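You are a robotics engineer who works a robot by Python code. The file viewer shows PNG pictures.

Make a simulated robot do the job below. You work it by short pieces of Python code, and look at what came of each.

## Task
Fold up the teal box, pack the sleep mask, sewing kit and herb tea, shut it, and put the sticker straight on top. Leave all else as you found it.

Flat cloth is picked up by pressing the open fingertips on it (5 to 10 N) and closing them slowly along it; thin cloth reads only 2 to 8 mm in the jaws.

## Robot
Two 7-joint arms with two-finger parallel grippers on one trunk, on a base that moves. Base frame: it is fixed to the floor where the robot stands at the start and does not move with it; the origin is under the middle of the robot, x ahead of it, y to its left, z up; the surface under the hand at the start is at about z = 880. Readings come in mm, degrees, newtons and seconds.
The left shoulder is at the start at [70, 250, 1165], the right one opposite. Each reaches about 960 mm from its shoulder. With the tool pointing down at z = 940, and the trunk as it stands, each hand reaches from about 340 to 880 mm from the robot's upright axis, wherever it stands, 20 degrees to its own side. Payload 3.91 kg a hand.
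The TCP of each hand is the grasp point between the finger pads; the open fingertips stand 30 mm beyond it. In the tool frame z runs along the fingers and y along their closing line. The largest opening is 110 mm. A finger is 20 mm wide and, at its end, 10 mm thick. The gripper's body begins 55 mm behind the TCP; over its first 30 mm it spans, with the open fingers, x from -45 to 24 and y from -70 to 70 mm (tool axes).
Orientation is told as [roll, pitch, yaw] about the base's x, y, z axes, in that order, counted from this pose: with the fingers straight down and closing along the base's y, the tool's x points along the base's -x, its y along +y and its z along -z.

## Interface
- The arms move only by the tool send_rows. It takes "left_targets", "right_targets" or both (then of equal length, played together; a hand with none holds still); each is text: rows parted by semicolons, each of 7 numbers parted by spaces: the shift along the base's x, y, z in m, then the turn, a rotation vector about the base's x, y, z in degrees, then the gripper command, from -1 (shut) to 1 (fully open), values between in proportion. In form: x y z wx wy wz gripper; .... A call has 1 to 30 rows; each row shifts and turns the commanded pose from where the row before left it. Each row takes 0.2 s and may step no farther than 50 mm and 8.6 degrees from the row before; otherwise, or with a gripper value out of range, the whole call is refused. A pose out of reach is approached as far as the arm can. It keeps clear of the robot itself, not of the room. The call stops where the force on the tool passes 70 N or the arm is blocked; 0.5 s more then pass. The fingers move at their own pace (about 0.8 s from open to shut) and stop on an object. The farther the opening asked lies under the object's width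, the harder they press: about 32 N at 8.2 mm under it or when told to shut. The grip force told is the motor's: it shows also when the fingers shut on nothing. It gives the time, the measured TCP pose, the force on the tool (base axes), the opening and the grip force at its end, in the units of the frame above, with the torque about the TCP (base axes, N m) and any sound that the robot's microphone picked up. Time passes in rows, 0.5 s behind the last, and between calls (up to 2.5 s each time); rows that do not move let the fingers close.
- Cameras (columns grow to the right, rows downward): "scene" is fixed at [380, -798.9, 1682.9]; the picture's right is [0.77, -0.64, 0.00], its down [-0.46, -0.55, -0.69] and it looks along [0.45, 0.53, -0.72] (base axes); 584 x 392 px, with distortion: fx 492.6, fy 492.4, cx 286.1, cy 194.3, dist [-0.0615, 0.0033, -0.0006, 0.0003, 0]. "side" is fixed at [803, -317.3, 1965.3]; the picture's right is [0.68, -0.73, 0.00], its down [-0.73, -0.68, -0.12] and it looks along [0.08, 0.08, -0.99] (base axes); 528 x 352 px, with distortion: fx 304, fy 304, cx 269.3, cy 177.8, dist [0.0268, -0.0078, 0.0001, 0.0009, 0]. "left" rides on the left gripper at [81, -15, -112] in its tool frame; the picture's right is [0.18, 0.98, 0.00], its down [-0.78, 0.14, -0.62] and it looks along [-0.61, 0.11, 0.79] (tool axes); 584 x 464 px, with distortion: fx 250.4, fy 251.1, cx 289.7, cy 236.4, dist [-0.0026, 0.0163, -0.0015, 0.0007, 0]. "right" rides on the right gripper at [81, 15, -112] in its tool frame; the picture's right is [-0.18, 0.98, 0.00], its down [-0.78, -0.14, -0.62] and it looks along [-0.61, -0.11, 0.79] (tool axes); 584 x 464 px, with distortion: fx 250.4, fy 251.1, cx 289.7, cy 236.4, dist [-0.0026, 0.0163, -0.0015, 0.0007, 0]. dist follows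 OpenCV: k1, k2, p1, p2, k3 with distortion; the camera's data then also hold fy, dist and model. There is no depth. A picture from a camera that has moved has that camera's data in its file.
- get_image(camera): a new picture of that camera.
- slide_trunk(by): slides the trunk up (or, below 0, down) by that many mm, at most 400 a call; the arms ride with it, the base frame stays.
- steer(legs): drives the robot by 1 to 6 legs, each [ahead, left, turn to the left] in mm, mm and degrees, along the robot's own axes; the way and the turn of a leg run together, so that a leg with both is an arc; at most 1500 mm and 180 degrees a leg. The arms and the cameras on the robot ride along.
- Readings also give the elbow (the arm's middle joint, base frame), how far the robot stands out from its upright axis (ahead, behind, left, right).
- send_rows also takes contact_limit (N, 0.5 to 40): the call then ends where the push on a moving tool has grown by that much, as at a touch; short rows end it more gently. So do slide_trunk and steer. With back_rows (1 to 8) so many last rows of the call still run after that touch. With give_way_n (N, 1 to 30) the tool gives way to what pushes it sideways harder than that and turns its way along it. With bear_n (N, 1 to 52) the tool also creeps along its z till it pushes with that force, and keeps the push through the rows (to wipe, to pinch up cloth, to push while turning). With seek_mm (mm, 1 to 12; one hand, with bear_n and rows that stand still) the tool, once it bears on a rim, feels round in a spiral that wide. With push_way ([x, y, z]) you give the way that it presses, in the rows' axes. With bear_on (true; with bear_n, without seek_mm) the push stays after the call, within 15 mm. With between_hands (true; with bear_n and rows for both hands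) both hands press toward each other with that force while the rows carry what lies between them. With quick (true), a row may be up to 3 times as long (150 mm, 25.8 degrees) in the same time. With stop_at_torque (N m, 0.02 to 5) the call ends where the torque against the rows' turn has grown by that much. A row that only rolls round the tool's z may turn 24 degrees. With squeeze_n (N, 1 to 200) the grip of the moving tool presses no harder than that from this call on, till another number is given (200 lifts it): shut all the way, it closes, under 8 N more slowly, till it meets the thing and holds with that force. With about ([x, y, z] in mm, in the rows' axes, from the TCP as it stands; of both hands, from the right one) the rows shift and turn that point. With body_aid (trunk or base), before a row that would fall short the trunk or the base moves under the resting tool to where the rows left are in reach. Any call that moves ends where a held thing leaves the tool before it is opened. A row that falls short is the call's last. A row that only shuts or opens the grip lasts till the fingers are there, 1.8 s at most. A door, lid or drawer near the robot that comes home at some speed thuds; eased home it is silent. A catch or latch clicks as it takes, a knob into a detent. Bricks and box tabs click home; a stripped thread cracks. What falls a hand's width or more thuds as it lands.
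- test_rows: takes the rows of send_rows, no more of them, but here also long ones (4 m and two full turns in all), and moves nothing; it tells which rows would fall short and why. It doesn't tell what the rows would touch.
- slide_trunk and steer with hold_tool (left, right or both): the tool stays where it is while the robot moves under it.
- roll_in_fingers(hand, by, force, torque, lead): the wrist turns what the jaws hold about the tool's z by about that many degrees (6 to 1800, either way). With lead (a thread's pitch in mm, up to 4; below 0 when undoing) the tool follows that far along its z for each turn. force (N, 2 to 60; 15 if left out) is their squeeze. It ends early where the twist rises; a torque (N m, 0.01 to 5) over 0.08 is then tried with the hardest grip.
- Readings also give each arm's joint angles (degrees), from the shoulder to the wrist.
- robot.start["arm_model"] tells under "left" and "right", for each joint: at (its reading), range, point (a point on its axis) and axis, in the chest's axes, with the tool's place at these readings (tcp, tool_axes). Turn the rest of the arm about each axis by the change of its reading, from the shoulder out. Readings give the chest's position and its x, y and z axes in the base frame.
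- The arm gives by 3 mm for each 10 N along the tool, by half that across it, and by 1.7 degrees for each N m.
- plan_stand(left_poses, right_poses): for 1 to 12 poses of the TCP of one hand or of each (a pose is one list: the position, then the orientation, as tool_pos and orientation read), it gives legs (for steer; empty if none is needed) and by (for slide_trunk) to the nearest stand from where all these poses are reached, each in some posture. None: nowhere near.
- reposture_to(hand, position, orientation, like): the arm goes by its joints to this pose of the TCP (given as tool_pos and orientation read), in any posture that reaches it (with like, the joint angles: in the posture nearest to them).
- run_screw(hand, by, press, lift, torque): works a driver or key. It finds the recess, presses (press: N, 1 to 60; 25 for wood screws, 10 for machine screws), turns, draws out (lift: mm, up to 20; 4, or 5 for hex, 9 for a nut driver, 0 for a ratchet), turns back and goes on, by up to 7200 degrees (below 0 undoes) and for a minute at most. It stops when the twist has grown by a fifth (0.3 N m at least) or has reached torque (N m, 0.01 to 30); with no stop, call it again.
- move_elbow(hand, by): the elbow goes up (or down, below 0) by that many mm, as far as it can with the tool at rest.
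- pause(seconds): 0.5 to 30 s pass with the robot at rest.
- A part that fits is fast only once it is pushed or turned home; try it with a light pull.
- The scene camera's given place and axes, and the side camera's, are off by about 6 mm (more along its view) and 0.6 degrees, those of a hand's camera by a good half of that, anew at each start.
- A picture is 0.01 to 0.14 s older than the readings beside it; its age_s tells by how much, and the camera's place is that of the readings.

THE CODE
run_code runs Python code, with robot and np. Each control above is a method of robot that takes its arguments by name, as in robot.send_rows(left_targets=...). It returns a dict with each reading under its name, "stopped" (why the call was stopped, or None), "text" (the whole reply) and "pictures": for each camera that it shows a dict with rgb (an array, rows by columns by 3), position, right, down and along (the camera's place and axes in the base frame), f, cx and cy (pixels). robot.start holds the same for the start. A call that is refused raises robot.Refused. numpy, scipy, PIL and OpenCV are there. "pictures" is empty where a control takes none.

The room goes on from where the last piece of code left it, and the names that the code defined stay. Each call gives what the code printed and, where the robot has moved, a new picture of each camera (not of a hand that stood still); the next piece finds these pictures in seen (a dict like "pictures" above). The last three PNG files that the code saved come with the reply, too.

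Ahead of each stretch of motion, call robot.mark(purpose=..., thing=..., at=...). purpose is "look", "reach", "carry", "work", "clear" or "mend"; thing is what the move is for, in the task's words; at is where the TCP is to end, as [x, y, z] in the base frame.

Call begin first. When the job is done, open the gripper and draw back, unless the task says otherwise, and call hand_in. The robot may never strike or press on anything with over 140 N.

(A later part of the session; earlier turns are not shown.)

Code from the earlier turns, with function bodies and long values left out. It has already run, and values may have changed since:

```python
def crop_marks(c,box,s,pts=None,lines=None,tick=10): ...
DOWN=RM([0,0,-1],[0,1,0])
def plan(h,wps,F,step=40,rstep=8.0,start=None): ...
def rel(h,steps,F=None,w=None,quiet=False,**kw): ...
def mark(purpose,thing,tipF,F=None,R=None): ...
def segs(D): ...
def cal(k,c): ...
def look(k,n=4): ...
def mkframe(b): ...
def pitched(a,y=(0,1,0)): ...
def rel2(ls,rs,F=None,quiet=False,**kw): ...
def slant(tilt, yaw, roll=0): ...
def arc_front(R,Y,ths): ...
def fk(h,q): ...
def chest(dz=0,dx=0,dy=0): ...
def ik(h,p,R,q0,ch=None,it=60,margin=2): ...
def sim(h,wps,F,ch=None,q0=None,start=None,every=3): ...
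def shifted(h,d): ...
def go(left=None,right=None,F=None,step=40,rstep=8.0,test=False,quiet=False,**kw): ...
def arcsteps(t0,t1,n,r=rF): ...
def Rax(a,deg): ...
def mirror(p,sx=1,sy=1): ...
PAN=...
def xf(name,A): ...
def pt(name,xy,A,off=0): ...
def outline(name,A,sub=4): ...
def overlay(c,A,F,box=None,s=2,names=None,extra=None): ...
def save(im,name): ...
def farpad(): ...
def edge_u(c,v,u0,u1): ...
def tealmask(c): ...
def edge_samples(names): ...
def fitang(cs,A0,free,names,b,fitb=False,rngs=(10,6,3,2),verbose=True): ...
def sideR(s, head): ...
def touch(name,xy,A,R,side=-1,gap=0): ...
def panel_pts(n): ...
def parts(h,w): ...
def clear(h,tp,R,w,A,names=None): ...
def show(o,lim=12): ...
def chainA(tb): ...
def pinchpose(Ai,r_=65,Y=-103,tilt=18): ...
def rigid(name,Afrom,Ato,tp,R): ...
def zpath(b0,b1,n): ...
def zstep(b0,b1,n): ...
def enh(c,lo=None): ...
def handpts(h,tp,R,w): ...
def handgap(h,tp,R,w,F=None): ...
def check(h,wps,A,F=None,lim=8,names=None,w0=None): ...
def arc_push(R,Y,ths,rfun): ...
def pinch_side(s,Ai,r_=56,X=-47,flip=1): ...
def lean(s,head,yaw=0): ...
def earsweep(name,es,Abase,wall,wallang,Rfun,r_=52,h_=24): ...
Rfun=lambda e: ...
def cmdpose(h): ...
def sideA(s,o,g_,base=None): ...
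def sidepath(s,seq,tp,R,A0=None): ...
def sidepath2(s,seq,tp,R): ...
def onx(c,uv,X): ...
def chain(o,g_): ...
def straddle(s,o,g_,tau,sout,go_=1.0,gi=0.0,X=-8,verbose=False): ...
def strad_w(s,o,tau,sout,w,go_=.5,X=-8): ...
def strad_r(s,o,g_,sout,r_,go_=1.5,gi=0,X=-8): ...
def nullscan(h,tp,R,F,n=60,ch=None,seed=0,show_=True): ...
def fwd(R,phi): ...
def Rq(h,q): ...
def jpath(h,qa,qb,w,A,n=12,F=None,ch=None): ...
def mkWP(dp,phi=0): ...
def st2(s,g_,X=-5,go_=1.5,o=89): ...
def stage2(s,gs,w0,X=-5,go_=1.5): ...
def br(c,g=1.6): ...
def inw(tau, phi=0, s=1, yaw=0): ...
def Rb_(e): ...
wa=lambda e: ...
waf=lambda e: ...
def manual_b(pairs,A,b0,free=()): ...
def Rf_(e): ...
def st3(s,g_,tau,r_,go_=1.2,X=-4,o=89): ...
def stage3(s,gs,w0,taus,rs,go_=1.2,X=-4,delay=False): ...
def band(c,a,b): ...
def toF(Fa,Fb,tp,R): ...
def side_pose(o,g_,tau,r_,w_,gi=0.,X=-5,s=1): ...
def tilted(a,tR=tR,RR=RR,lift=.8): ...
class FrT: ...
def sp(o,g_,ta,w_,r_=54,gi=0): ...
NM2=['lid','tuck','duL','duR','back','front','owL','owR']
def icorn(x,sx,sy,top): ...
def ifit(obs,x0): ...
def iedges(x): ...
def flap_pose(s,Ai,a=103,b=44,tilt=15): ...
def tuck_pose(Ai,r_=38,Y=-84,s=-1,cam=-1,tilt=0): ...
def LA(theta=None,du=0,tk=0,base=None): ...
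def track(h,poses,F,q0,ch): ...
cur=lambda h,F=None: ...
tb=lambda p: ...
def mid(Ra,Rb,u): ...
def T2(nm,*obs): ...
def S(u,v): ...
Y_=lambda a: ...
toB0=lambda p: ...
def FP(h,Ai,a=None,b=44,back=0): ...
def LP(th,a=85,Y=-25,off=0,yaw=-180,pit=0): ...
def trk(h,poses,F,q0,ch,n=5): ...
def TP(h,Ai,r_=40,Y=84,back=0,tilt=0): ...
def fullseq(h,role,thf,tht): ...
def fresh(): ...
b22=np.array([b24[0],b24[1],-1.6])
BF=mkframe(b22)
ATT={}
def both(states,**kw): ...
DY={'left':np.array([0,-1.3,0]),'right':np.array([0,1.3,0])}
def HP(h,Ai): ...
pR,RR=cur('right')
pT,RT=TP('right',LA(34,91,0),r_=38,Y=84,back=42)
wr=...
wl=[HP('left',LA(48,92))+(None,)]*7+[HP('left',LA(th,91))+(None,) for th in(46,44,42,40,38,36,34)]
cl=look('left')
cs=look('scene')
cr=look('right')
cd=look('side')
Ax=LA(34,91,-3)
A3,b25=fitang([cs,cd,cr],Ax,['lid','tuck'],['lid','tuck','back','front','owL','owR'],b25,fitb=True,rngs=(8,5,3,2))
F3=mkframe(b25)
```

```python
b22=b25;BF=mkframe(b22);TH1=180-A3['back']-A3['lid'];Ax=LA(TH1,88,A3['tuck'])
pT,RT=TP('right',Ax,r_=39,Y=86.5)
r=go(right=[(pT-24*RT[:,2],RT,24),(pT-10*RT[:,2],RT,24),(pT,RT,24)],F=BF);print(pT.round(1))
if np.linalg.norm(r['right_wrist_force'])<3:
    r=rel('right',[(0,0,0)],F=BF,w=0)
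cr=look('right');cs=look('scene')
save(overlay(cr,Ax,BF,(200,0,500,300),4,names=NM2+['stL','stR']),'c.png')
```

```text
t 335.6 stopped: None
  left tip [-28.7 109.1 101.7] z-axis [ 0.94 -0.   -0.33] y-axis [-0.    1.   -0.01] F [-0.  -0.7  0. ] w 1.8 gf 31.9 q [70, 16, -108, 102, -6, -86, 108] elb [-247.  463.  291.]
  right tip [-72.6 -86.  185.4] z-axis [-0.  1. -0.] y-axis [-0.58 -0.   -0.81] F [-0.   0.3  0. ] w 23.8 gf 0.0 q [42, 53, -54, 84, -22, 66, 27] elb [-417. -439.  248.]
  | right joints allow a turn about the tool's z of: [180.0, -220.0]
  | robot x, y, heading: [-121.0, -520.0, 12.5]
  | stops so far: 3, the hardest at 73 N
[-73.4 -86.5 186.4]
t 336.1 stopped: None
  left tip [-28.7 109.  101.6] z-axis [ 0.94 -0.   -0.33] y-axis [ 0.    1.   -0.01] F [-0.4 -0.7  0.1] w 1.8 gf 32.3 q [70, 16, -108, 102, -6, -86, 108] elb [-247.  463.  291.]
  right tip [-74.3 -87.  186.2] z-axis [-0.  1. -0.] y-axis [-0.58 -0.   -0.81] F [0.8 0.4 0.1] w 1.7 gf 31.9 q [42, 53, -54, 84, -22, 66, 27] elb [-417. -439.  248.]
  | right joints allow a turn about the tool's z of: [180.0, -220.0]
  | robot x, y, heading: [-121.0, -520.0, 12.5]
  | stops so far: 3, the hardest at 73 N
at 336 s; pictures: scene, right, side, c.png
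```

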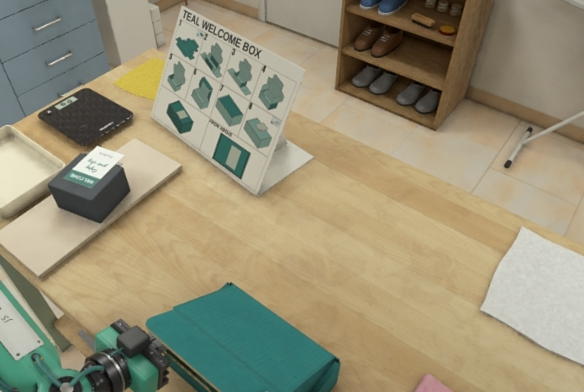

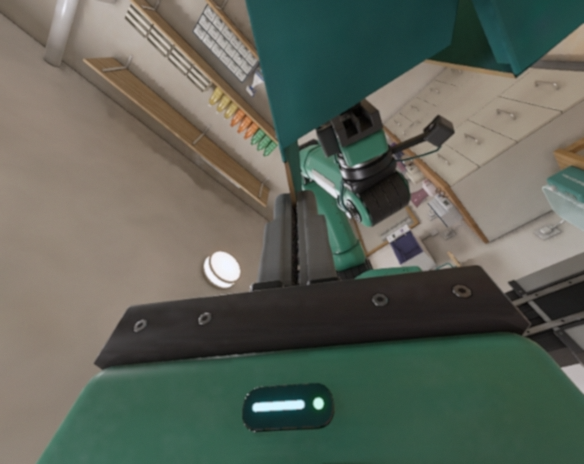

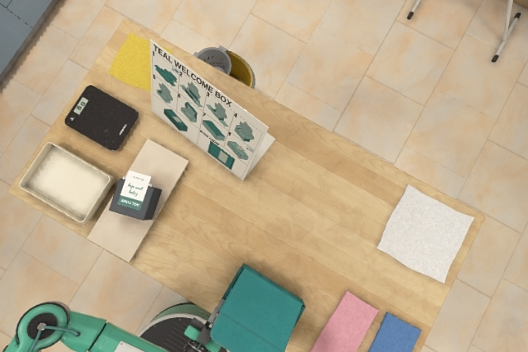

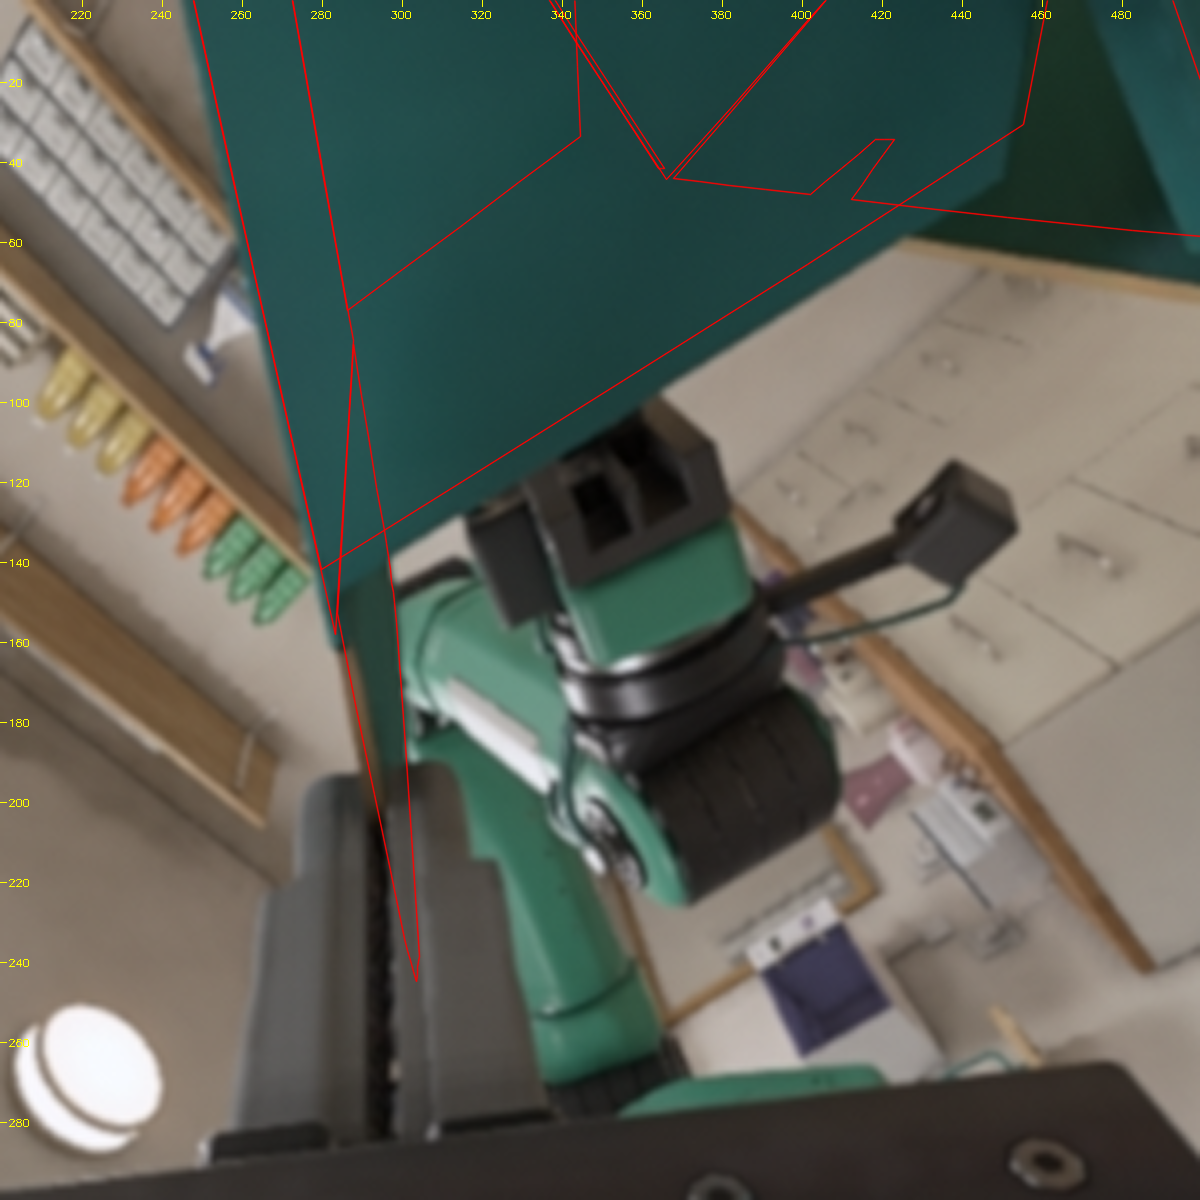

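```python
Q,t=xf('tuck',Ax);p,R=cur('right');ATT['right']=('tuck',Q.T@(p-t),Q.T@R);DY['right']=np.zeros(3);print(ATT['right'][1].round(1))
def LT(th,a=85,Y=5,off=0):
    return pt('lid',[155+a,Y],LA(th,90,0),off=-1.2)[0]+[9,0,off]
pL,RL=cur('left')
wl=[(pL,RL,13),(pL,RL,13),(pL-18*RL[:,2],RL,13),(pL-38*RL[:,2]+[0,3,0],RL,13),(pL-42*RL[:,2]+[0,34,0],RL,13),(pL-42*RL[:,2]+[0,66,3],mid(RL,DOWN,.1),0),([-25,178,160],mid(RL,DOWN,.65),0),([10,150,182],DOWN,0),([20,60,176],DOWN,0),(LT(TH1,off=14),DOWN,0,30)]
check('left',wl,Ax,lim=10,names=[n for n in PAN if n!='duL'],w0=2)
print(LT(TH1),handgap('left',LT(TH1),DOWN,0))
sim('left',wl,BF);
if go(left=wl,F=BF,test=True):
    mark('reach','teal box (lid)',LT(TH1),BF,DOWN)
    r=go(left=wl,F=BF)
```

```text
[343.1 -87.    0.6]
[ 20.43587736   5.         128.90085871] 70
0 [  70   16 -108  102   -5  -86  107] err 0 tip [-29. 109. 102.] elb [-244.  461.  292.] wrist(chest) [ 435.  -10. -253.]
3 [  70   17 -108  108   -6  -91  107] err 0 tip [-65. 112. 114.] elb [-246.  467.  292.] wrist(chest) [ 399.   -7. -240.]
6 [  76   27 -103  115   13  -83  101] err 0 tip [-60. 176. 127.] elb [-258.  537.  334.] wrist(chest) [ 430.   57. -177.]
9 [ 82  27 -95 105  49 -78  83] err 0 tip [-34. 177. 152.] elb [-248.  534.  379.] wrist(chest) [520.  57. -89.]
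12 [ 85  20 -90  86  74 -83  66] err 0 tip [ -8. 164. 171.] elb [-229.  491.  397.] wrist(chest) [617.  42. -40.]
15 [ 86   9 -87  66  86 -90  56] err 0 tip [ 13. 120. 180.] elb [-212.  414.  401.] wrist(chest) [684.  -3. -26.]
18 [ 85  -3 -88  52  85 -89  55] err 0 tip [ 20.  42. 165.] elb [-211.  331.  395.] wrist(chest) [690. -82. -41.]
20 [ 84  -9 -89  44  84 -87  53] err 0 tip [ 20.   5. 143.] elb [-218.  288.  385.] wrist(chest) [ 690. -119.  -63.]
21 rows: every row is in reach
t 341.0 stopped: None
  left tip [ 21.2   4.6 142.8] z-axis [ 0.  0. -1.] y-axis [-0.  1.  0.] F [-0.1  0.4 -0.5] w 0.1 gf 25.0 q [83, -8, -88, 47, 82, -88, 55] elb [-217.  297.  386.]
  right tip [-74.3 -86.8 186.4] z-axis [-0.  1.  0.] y-axis [-0.58 -0.   -0.82] F [-0.2 -1.5  1.9] w 1.6 gf 32.3 q [42, 53, -54, 83, -22, 66, 26] elb [-416. -441.  247.]
  | left joints allow a turn about the tool's z of: [220.0, -120.0]
  | robot x, y, heading: [-121.0, -520.0, 12.5]
  | stops so far: 3, the hardest at 73 N
at 341 s; pictures: scene, left, side
```

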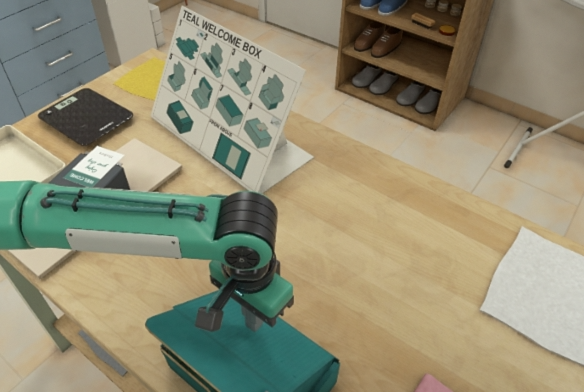

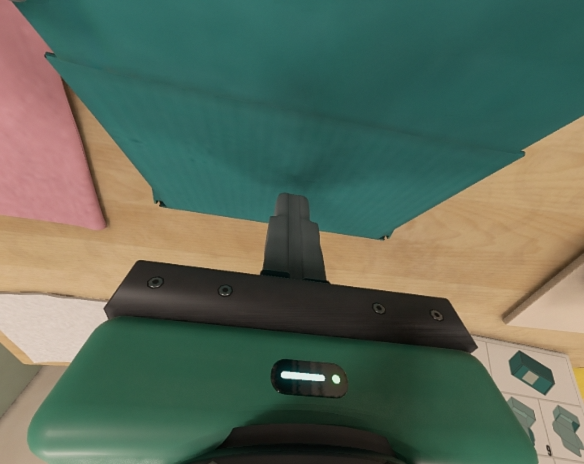

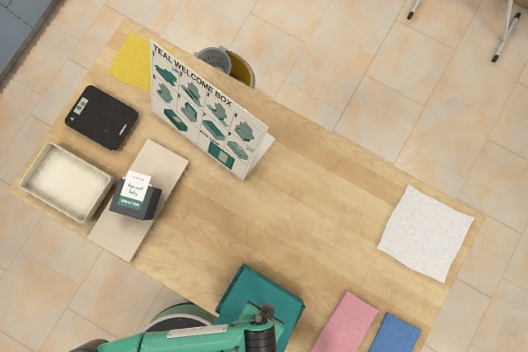

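```python
r=go(left=[(LT(TH1,off=-5),DOWN,0,4)],F=BF,contact_limit=5)
print(LT(TH1))
cl=look('left');cs=look('scene');cd=look('side')
A4,b26=fitang([cs,cd,cl],Ax,['lid','tuck'],['lid','tuck','back','front','owL','owR'],b22,fitb=True,rngs=(6,4,3,2));print(180-A4['back']-A4['lid'])
```

```text
t 342.6 stopped: stopped in row 5 (left hand): the force on the tool changed by as much as was asked; the commanded pose now lies on the row's line, as far along as the tool got
  left tip [ 20.2   6.6 128.8] z-axis [ 0.  0. -1.] y-axis [-0.  1.  0.] F [-0.3  0.5  0. ] w 0.1 gf 25.3 q [82, -8, -88, 47, 82, -87, 54] elb [-217.  298.  374.]
  right tip [-74.1 -86.7 186.3] z-axis [-0.  1.  0.] y-axis [-0.58  0.   -0.81] F [ 0.6 -0.1  0.1] w 1.6 gf 31.8 q [42, 53, -54, 83, -22, 66, 27] elb [-416. -441.  247.]
  | left joints allow a turn about the tool's z of: [220.0, -120.0]
  | robot x, y, heading: [-121.0, -520.0, 12.5]
  | stops so far: 3, the hardest at 73 N
  | stopped in row 5 (left hand): the force on the tool changed by as much as was asked; the commanded pose now lies on the row's line, as far along as the tool got
[ 20.43587736   5.         128.90085871]
{'lid': 59.9, 'tuck': -5.8} [-228.4  -30.5   -1.1] n 195 med 0.24
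33.49817485535091
at 343 s; pictures: scene, left, side
```

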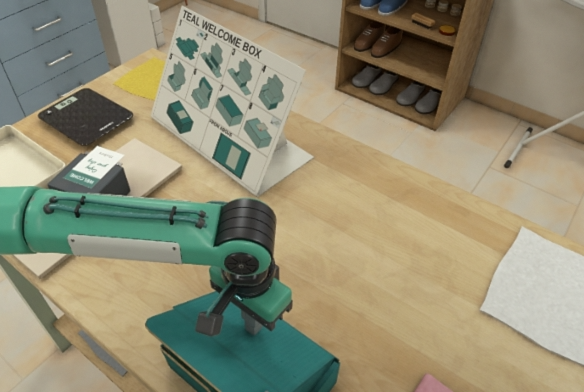

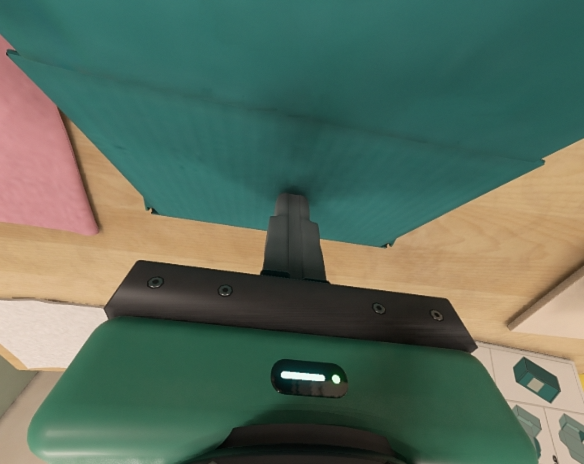

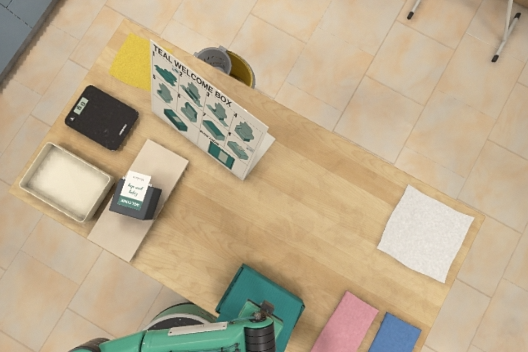

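```python
def tk_move(states,off=-2,**kw):
    wr=[HP('right',LA(th,88,tk))+(None,) for th,tk in states]
    wl=[(LT(th,Y=6,off=off),DOWN,None) for th,tk in states]
    assert len(plan('right',wr,BF))==len(states)==len(plan('left',wl,BF))
    if not go(left=wl,right=wr,F=BF,test=True): return
    r=go(left=wl,right=wr,F=BF,**kw)
    print('aim',wr[-1][0].round(1),wl[-1][0].round(1),'M',(np.array(r['right_moment'])@BF.R).round(2))
    return r
mark('work','teal box (tuck flap)',HP('right',LA(22,88,96))[0],BF,HP('right',LA(22,88,96))[1])
r=tk_move([(TH1,k) for k in np.linspace(-1,88,14)[1:]])
cl=look('left');cs=look('scene');cd=look('side');cr=look('right')
Ax=LA(TH1,88,88)
save(overlay(cr,Ax,BF,(150,50,584,330),3,names=NM2+['stL','stR']),'c.png');save(overlay(cl,Ax,BF,(0,0,584,330),2,names=NM2+['stL','stR']),'b.png')
```

```text
13 rows: every row is in reach
t 345.7 stopped: None
  left tip [ 21.8   6.5 128. ] z-axis [ 0.  0. -1.] y-axis [-0.  1.  0.] F [1.8 1.1 1.3] w 0.1 gf 24.9 q [82, -8, -88, 47, 81, -86, 54] elb [-219.  295.  377.]
  right tip [-64.3 -87.2 130.3] z-axis [-0.    1.   -0.01] y-axis [ 0.8 -0.  -0.6] F [-2.8 -0.9 -0.5] w 1.7 gf 32.2 q [31, 42, -36, 76, -39, 74, -58] elb [-425. -389.  178.]
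  | left joints allow a turn about the tool's z of: [220.0, -120.0]
  | right joints allow a turn about the tool's z of: [280.0, -120.0]
  | robot x, y, heading: [-121.0, -520.0, 12.5]
  | stops so far: 3, the hardest at 73 N
aim [-64.6 -87.  131.6] [ 20.4   6.  126.9] M [-0.07  0.12  0.19]
at 346 s; pictures: scene, right, side, c.png, b.png
```

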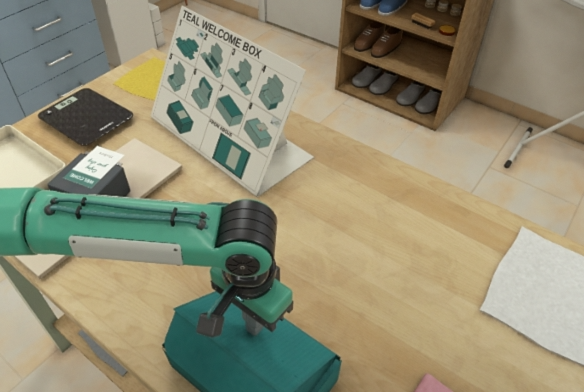

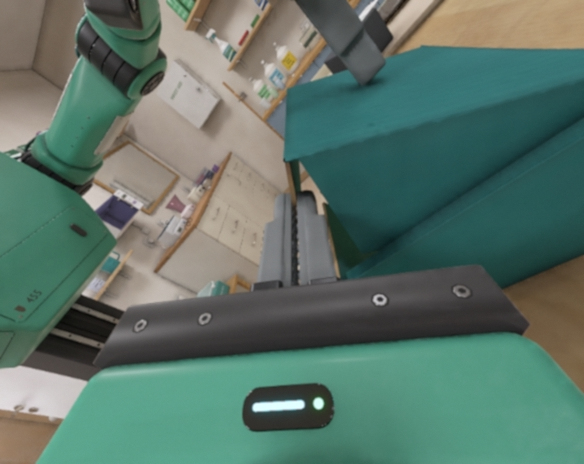

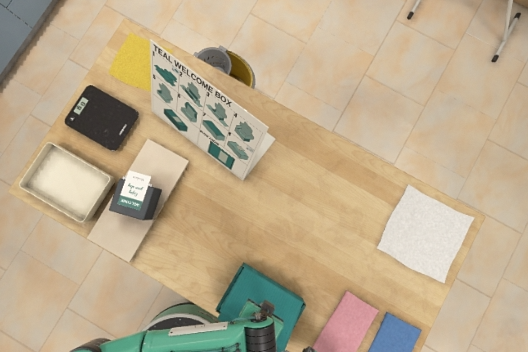

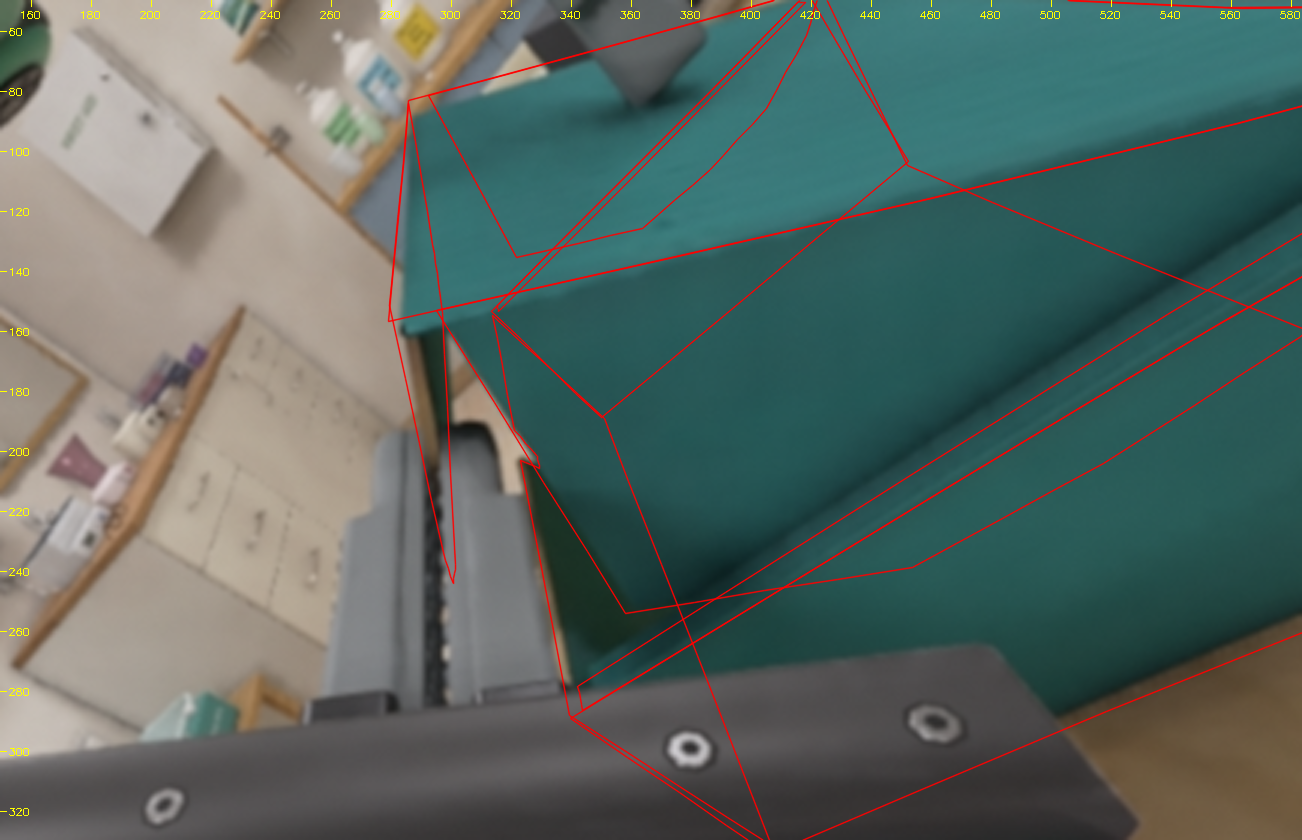

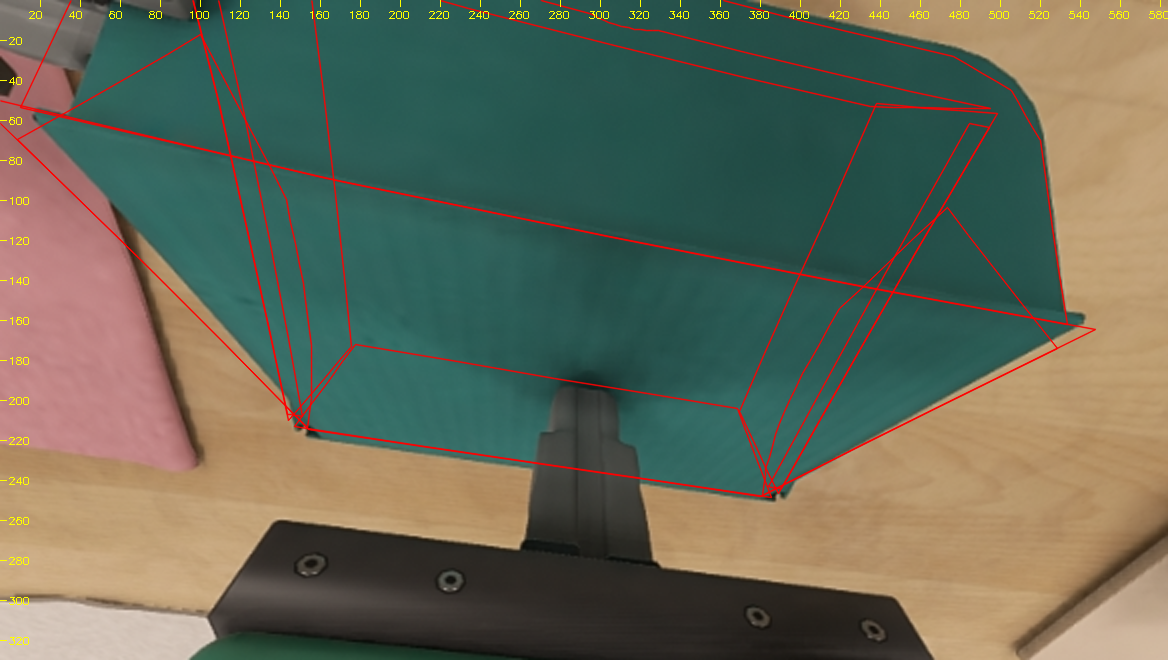

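```python
r=tk_move([(33.5,94),(32,98),(30,100.5)],off=-2.5)
cl=look('left');cs=look('scene');cd=look('side');cr=look('right')
Ax=LA(30,88,100.5)
save(np.vstack([crop_marks(cr,(200,100,500,300),4,tick=20),]),'c.png');save(overlay(cl,Ax,BF,(284,0,584,200),4,names=['tuck','front','stL']),'b.png');save(br(cl,1.8)['rgb'] if isinstance(br(cl,1.8),dict) else br(cl,1.8),'a.png')
print(pt('tuck',[375,0],Ax).round(1),pt('front',[-154.2,50],Ax).round(1))
```

```text
3 rows: every row is in reach
t 346.6 stopped: None
  left tip [ 18.3   4.8 121.8] z-axis [ 0.01  0.   -1.  ] y-axis [0. 1. 0.] F [2.6 0.7 1.8] w 0.1 gf 25.3 q [81, -8, -88, 48, 81, -86, 55] elb [-217.  298.  372.]
  right tip [-59.1 -87.1 116.5] z-axis [ 0.  1. -0.] y-axis [ 0.94 -0.   -0.34] F [-3.7 -1.9 -0.3] w 1.7 gf 32.4 q [30, 39, -33, 73, -42, 77, -75] elb [-423. -375.  164.]
  | left joints allow a turn about the tool's z of: [220.0, -120.0]
  | right joints allow a turn about the tool's z of: [290.0, -100.0]
  | robot x, y, heading: [-121.0, -520.0, 12.5]
  | stops so far: 3, the hardest at 73 N
aim [-60.4 -87.  116.6] [ 16.9   6.  120.9] M [-0.14  0.09  0.22]
[[-71.6   0.   86.7]] [[-78.2  50.   79.2]]
at 347 s; pictures: scene, right, left, side, c.png, b.png, a.png
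```

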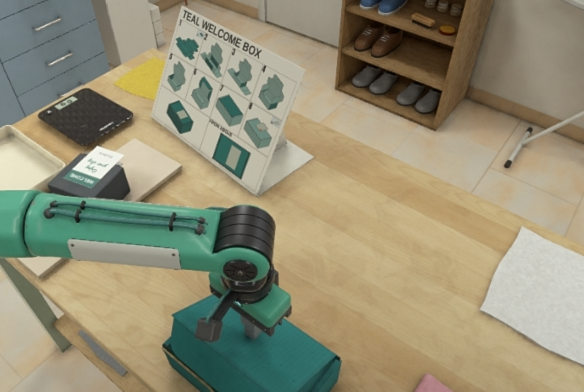

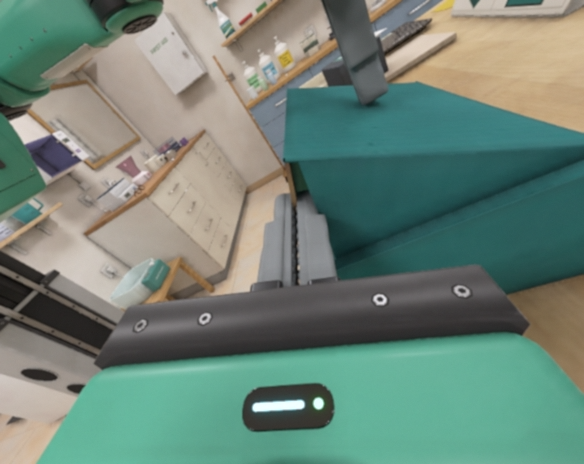

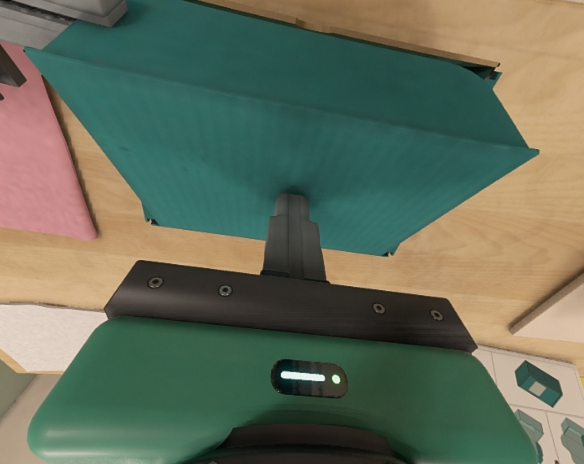

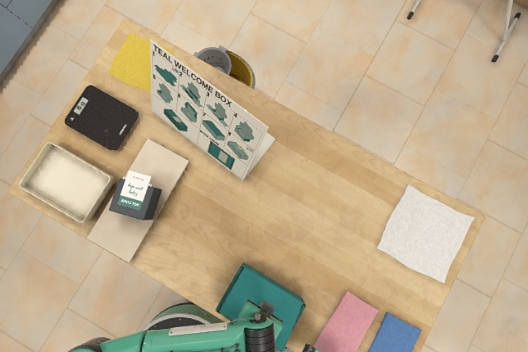

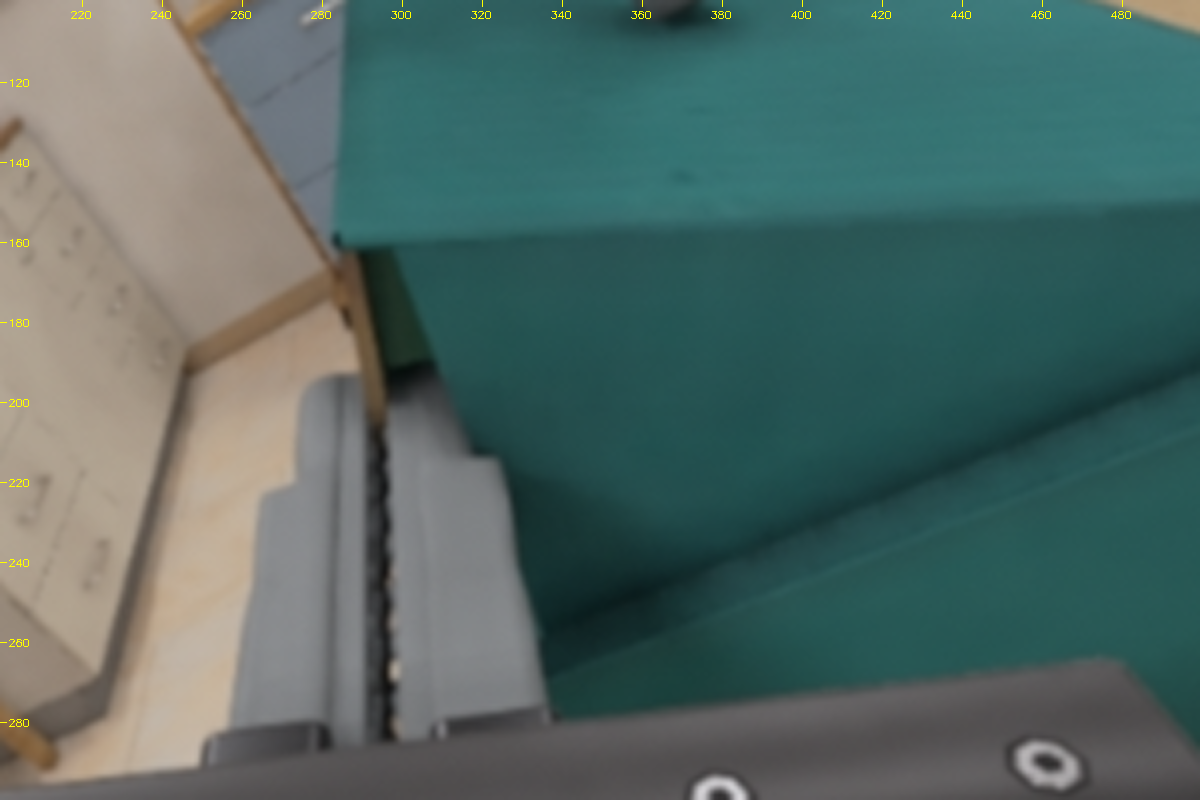

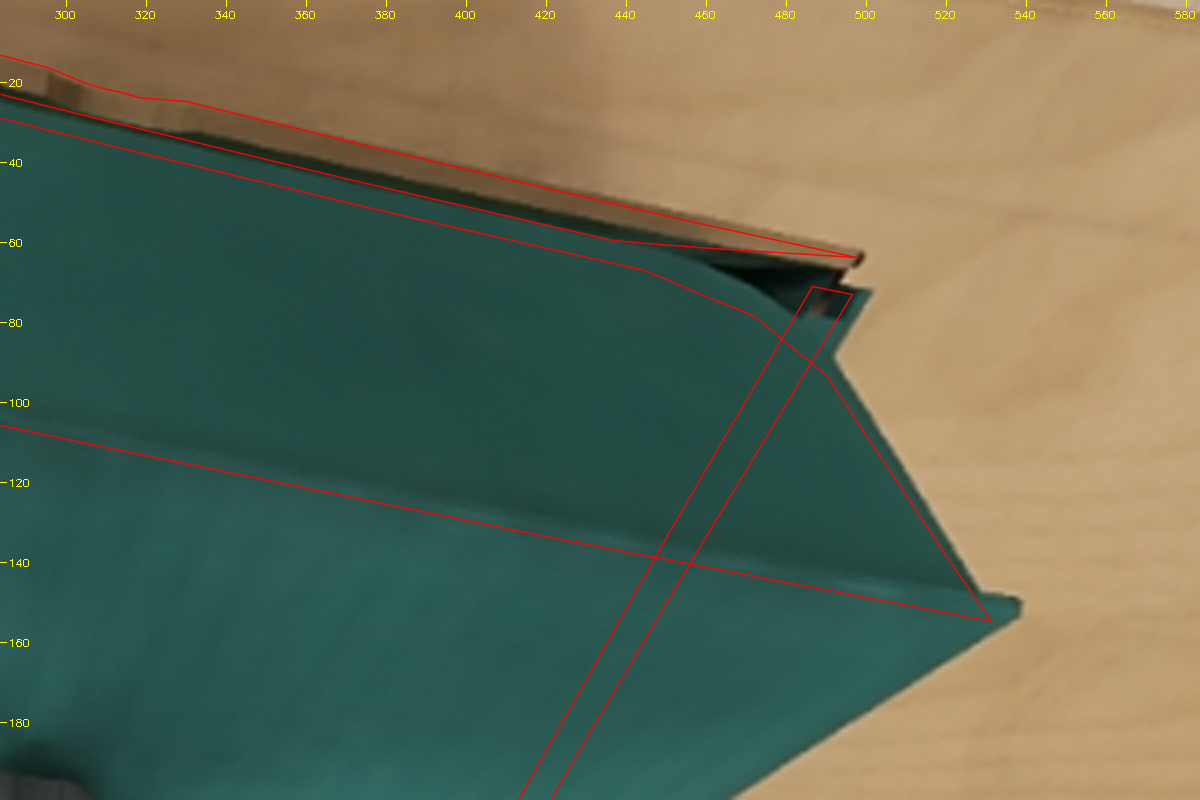

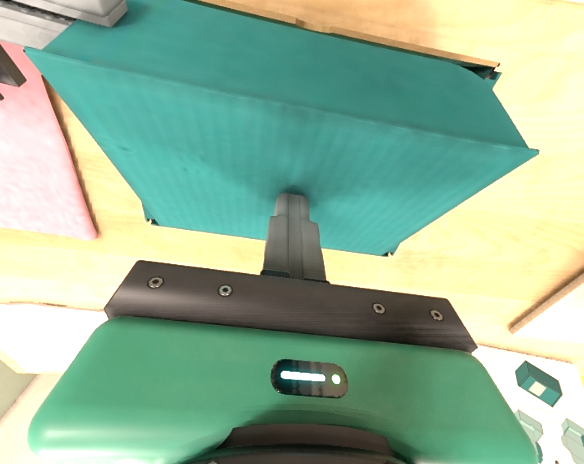

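```python
r=tk_move([(28,101.5),(26,101.5),(24,100.5),(22.5,99)],off=-2.5,contact_limit=7)
cl=look('left');cs=look('scene');cd=look('side');cr=look('right')
Ax=LA(22.5,88,99)
save(crop_marks(cr,(200,100,500,300),4,tick=20),'c.png');save(crop_marks(cl,(0,0,584,200),2,tick=20),'b.png');save(crop_marks(cs,(140,270,360,392),5,tick=20),'a.png')
```

```text
4 rows: every row is in reach
t 347.8 stopped: None
  left tip [  9.4   6.3 112.3] z-axis [-0.01 -0.   -1.  ] y-axis [ 0.  1. -0.] F [ 1.  -1.1  6.2] w 0.1 gf 25.2 q [80, -7, -88, 49, 81, -86, 55] elb [-217.  301.  364.]
  right tip [-67.  -88.1  96.7] z-axis [-0.  1.  0.] y-axis [ 0.97  0.   -0.24] F [-0.9  0.9  0.1] w 1.7 gf 32.3 q [28, 38, -32, 72, -43, 78, -83] elb [-433. -368.  157.]
  | left joints allow a turn about the tool's z of: [220.0, -120.0]
  | right joints allow a turn about the tool's z of: [300.0, -100.0]
  | robot x, y, heading: [-121.0, -519.9, 12.5]
  | stops so far: 3, the hardest at 73 N
aim [-65.  -87.   98.1] [ 11.8   6.  111. ] M [-0.14  0.11  0.14]
at 348 s; pictures: scene, right, left, side, c.png, b.png, a.png
```

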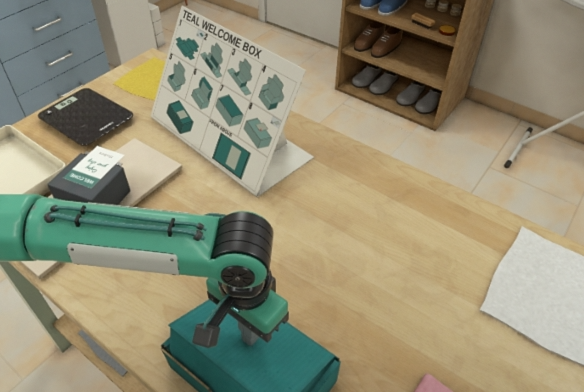

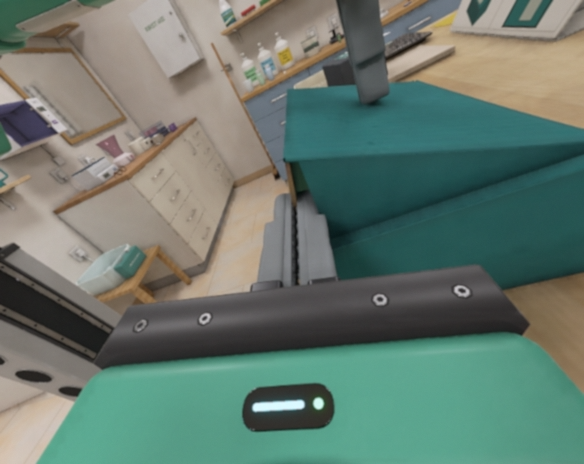

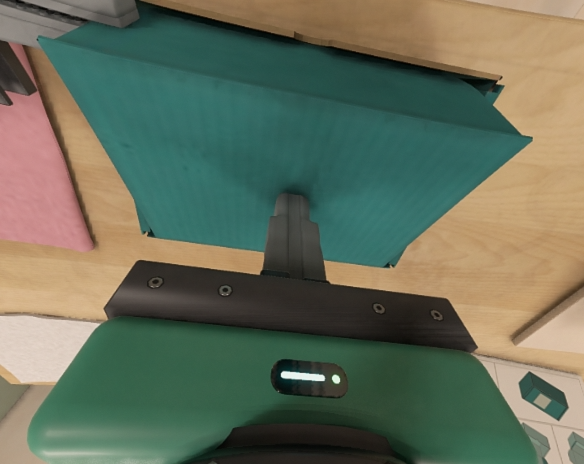

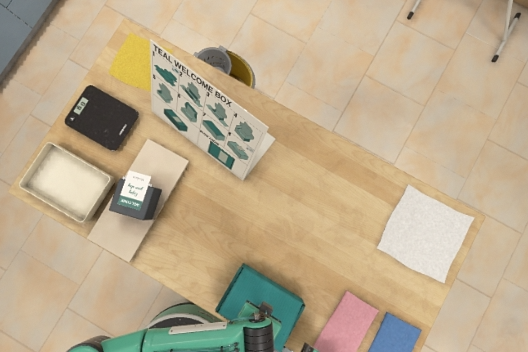

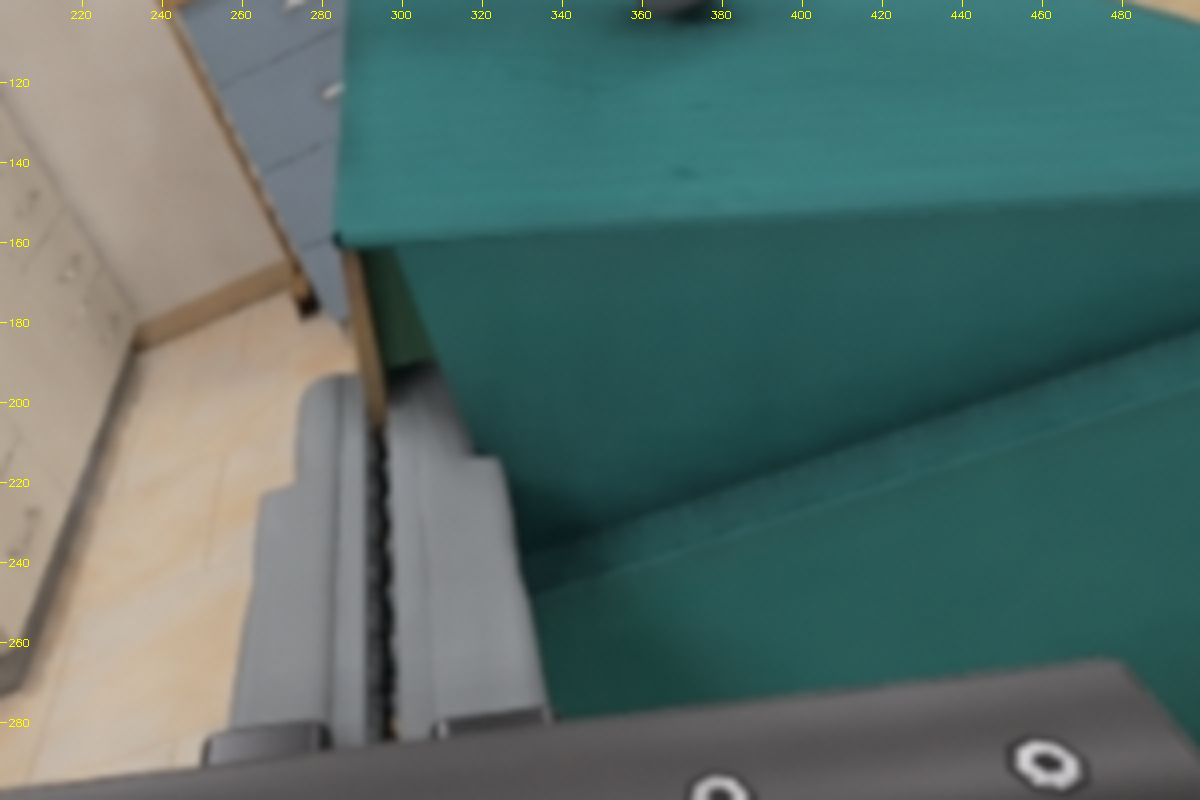

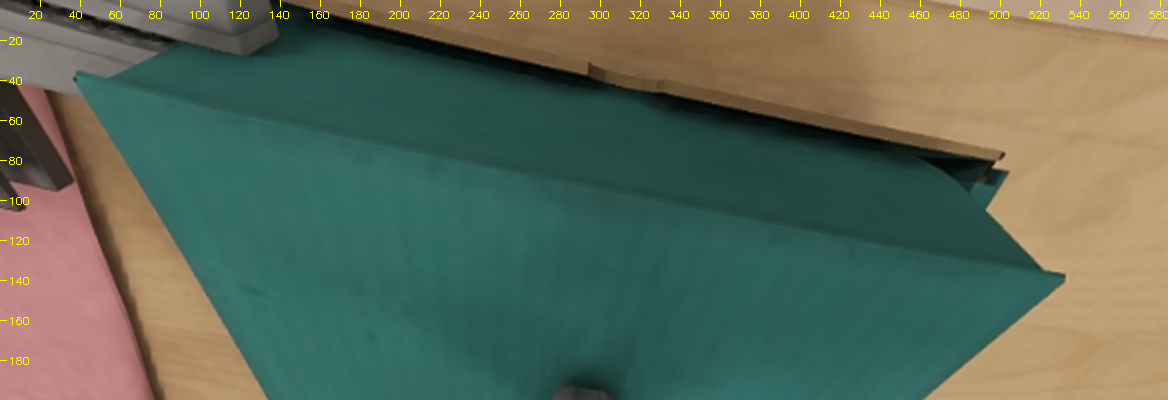

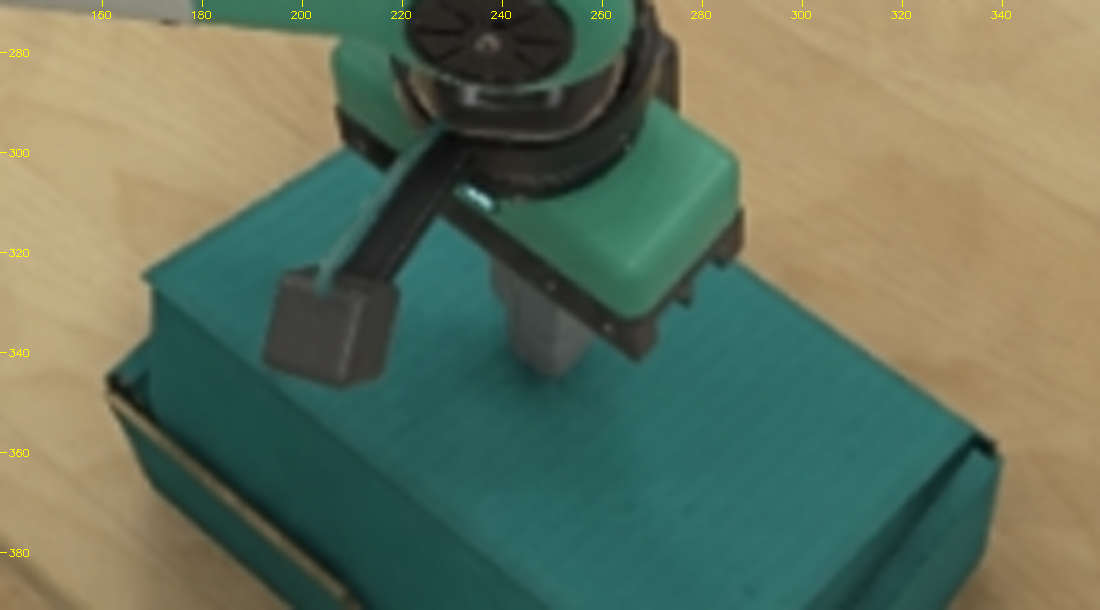

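```python
mark('clear','teal box (tuck flap)',cur('right')[0]+[-3,-60,5],BF,cur('right')[1])
r=rel('right',[(-1.2,0,.3),(-1.3,0,.3),(0,0,0)],F=BF,w=7.5)
if np.linalg.norm(r['right_wrist_force'])<4:
    r=rel('right',[(0,-8,0),(0,-12,0),(-1,-18,2),(-2,-22,3)],F=BF)
```

```text
t 349.2 stopped: None
  left tip [  8.2   5.6 110.6] z-axis [-0.01 -0.   -1.  ] y-axis [-0.  1. -0.] F [-0.1 -0.9  3.4] w 0.1 gf 25.4 q [80, -7, -88, 49, 81, -86, 55] elb [-219.  302.  361.]
  right tip [-68.8 -88.7  98.3] z-axis [0.01 1.   0.01] y-axis [ 0.97 -0.01 -0.23] F [-0.1 -0.5 -0.3] w 8.2 gf 0.6 q [28, 38, -32, 72, -42, 77, -83] elb [-438. -374.  157.]
  | right joints allow a turn about the tool's z of: [300.0, -100.0]
  | robot x, y, heading: [-121.0, -520.0, 12.5]
  | stops so far: 3, the hardest at 73 N
t 350.4 stopped: None
  left tip [  8.4   5.8 110.2] z-axis [-0.01 -0.   -1.  ] y-axis [-0.  1. -0.] F [-0.7 -0.8  1.9] w 0.1 gf 24.8 q [80, -7, -88, 49, 81, -86, 56] elb [-219.  302.  361.]
  right tip [ -73.3 -146.4  102.4] z-axis [0.01 1.   0.01] y-axis [ 0.97 -0.01 -0.23] F [-0.4 -0.5  0.3] w 7.8 gf 0.0 q [28, 42, -30, 69, -40, 83, -85] elb [-443. -393.  169.]
  | right joints allow a turn about the tool's z of: [280.0, -100.0]
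  | robot x, y, heading: [-121.1, -520.0, 12.5]
  | stops so far: 3, the hardest at 73 N
at 350 s; pictures: scene, right, side
```

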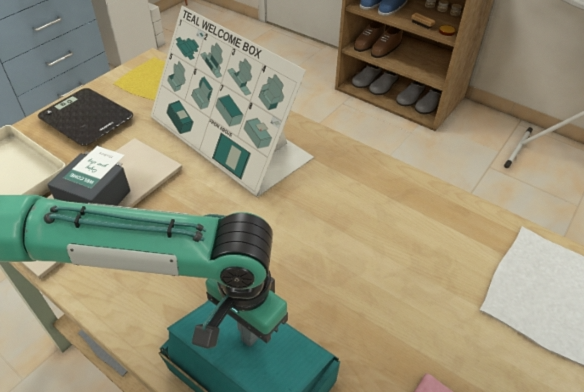

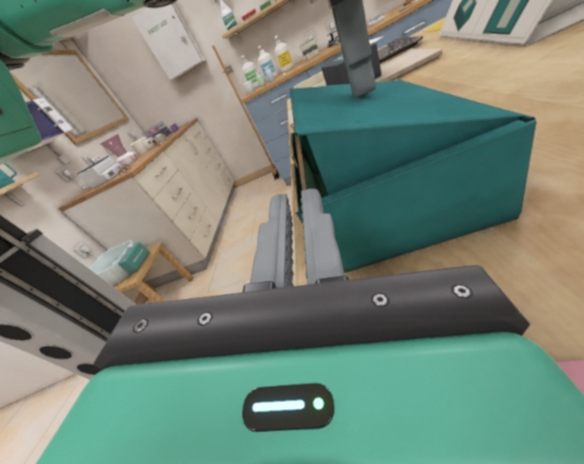

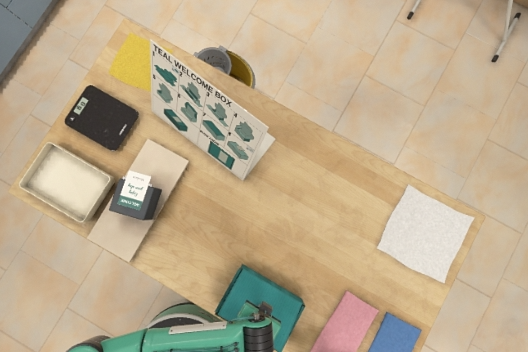

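```python
mark('work','teal box (lid)',[3,6,81],BF,DOWN)
r=go(left=[([6,6,100],DOWN,0,6),([4,6,88],DOWN,0,5),([3,6,75],DOWN,0,3)],F=BF,contact_limit=16)
cl=look('left');cs=look('scene');cd=look('side');cr=look('right')
save(crop_marks(cr,(250,60,584,300),4,tick=20),'c.png');save(crop_marks(cl,(0,0,584,330),2,tick=20),'b.png')
```

```text
t 352.9 stopped: None
  left tip [ 3.5  7.6 77.7] z-axis [ 0.  0. -1.] y-axis [0.01 1.   0.  ] F [-3.7  2.  12.2] w 0.1 gf 25.4 q [77, -7, -89, 49, 78, -84, 56] elb [-226.  303.  345.]
  right tip [ -73.9 -146.7  102.4] z-axis [0.   1.   0.01] y-axis [ 0.97 -0.   -0.23] F [ 0.3 -0.4  0.6] w 7.8 gf 0.1 q [28, 42, -30, 69, -40, 83, -85] elb [-439. -391.  171.]
  | left joints allow a turn about the tool's z of: [220.0, -120.0]
  | robot x, y, heading: [-121.1, -519.9, 12.5]
  | stops so far: 3, the hardest at 73 N
at 353 s; pictures: scene, left, side, c.png, b.png
```

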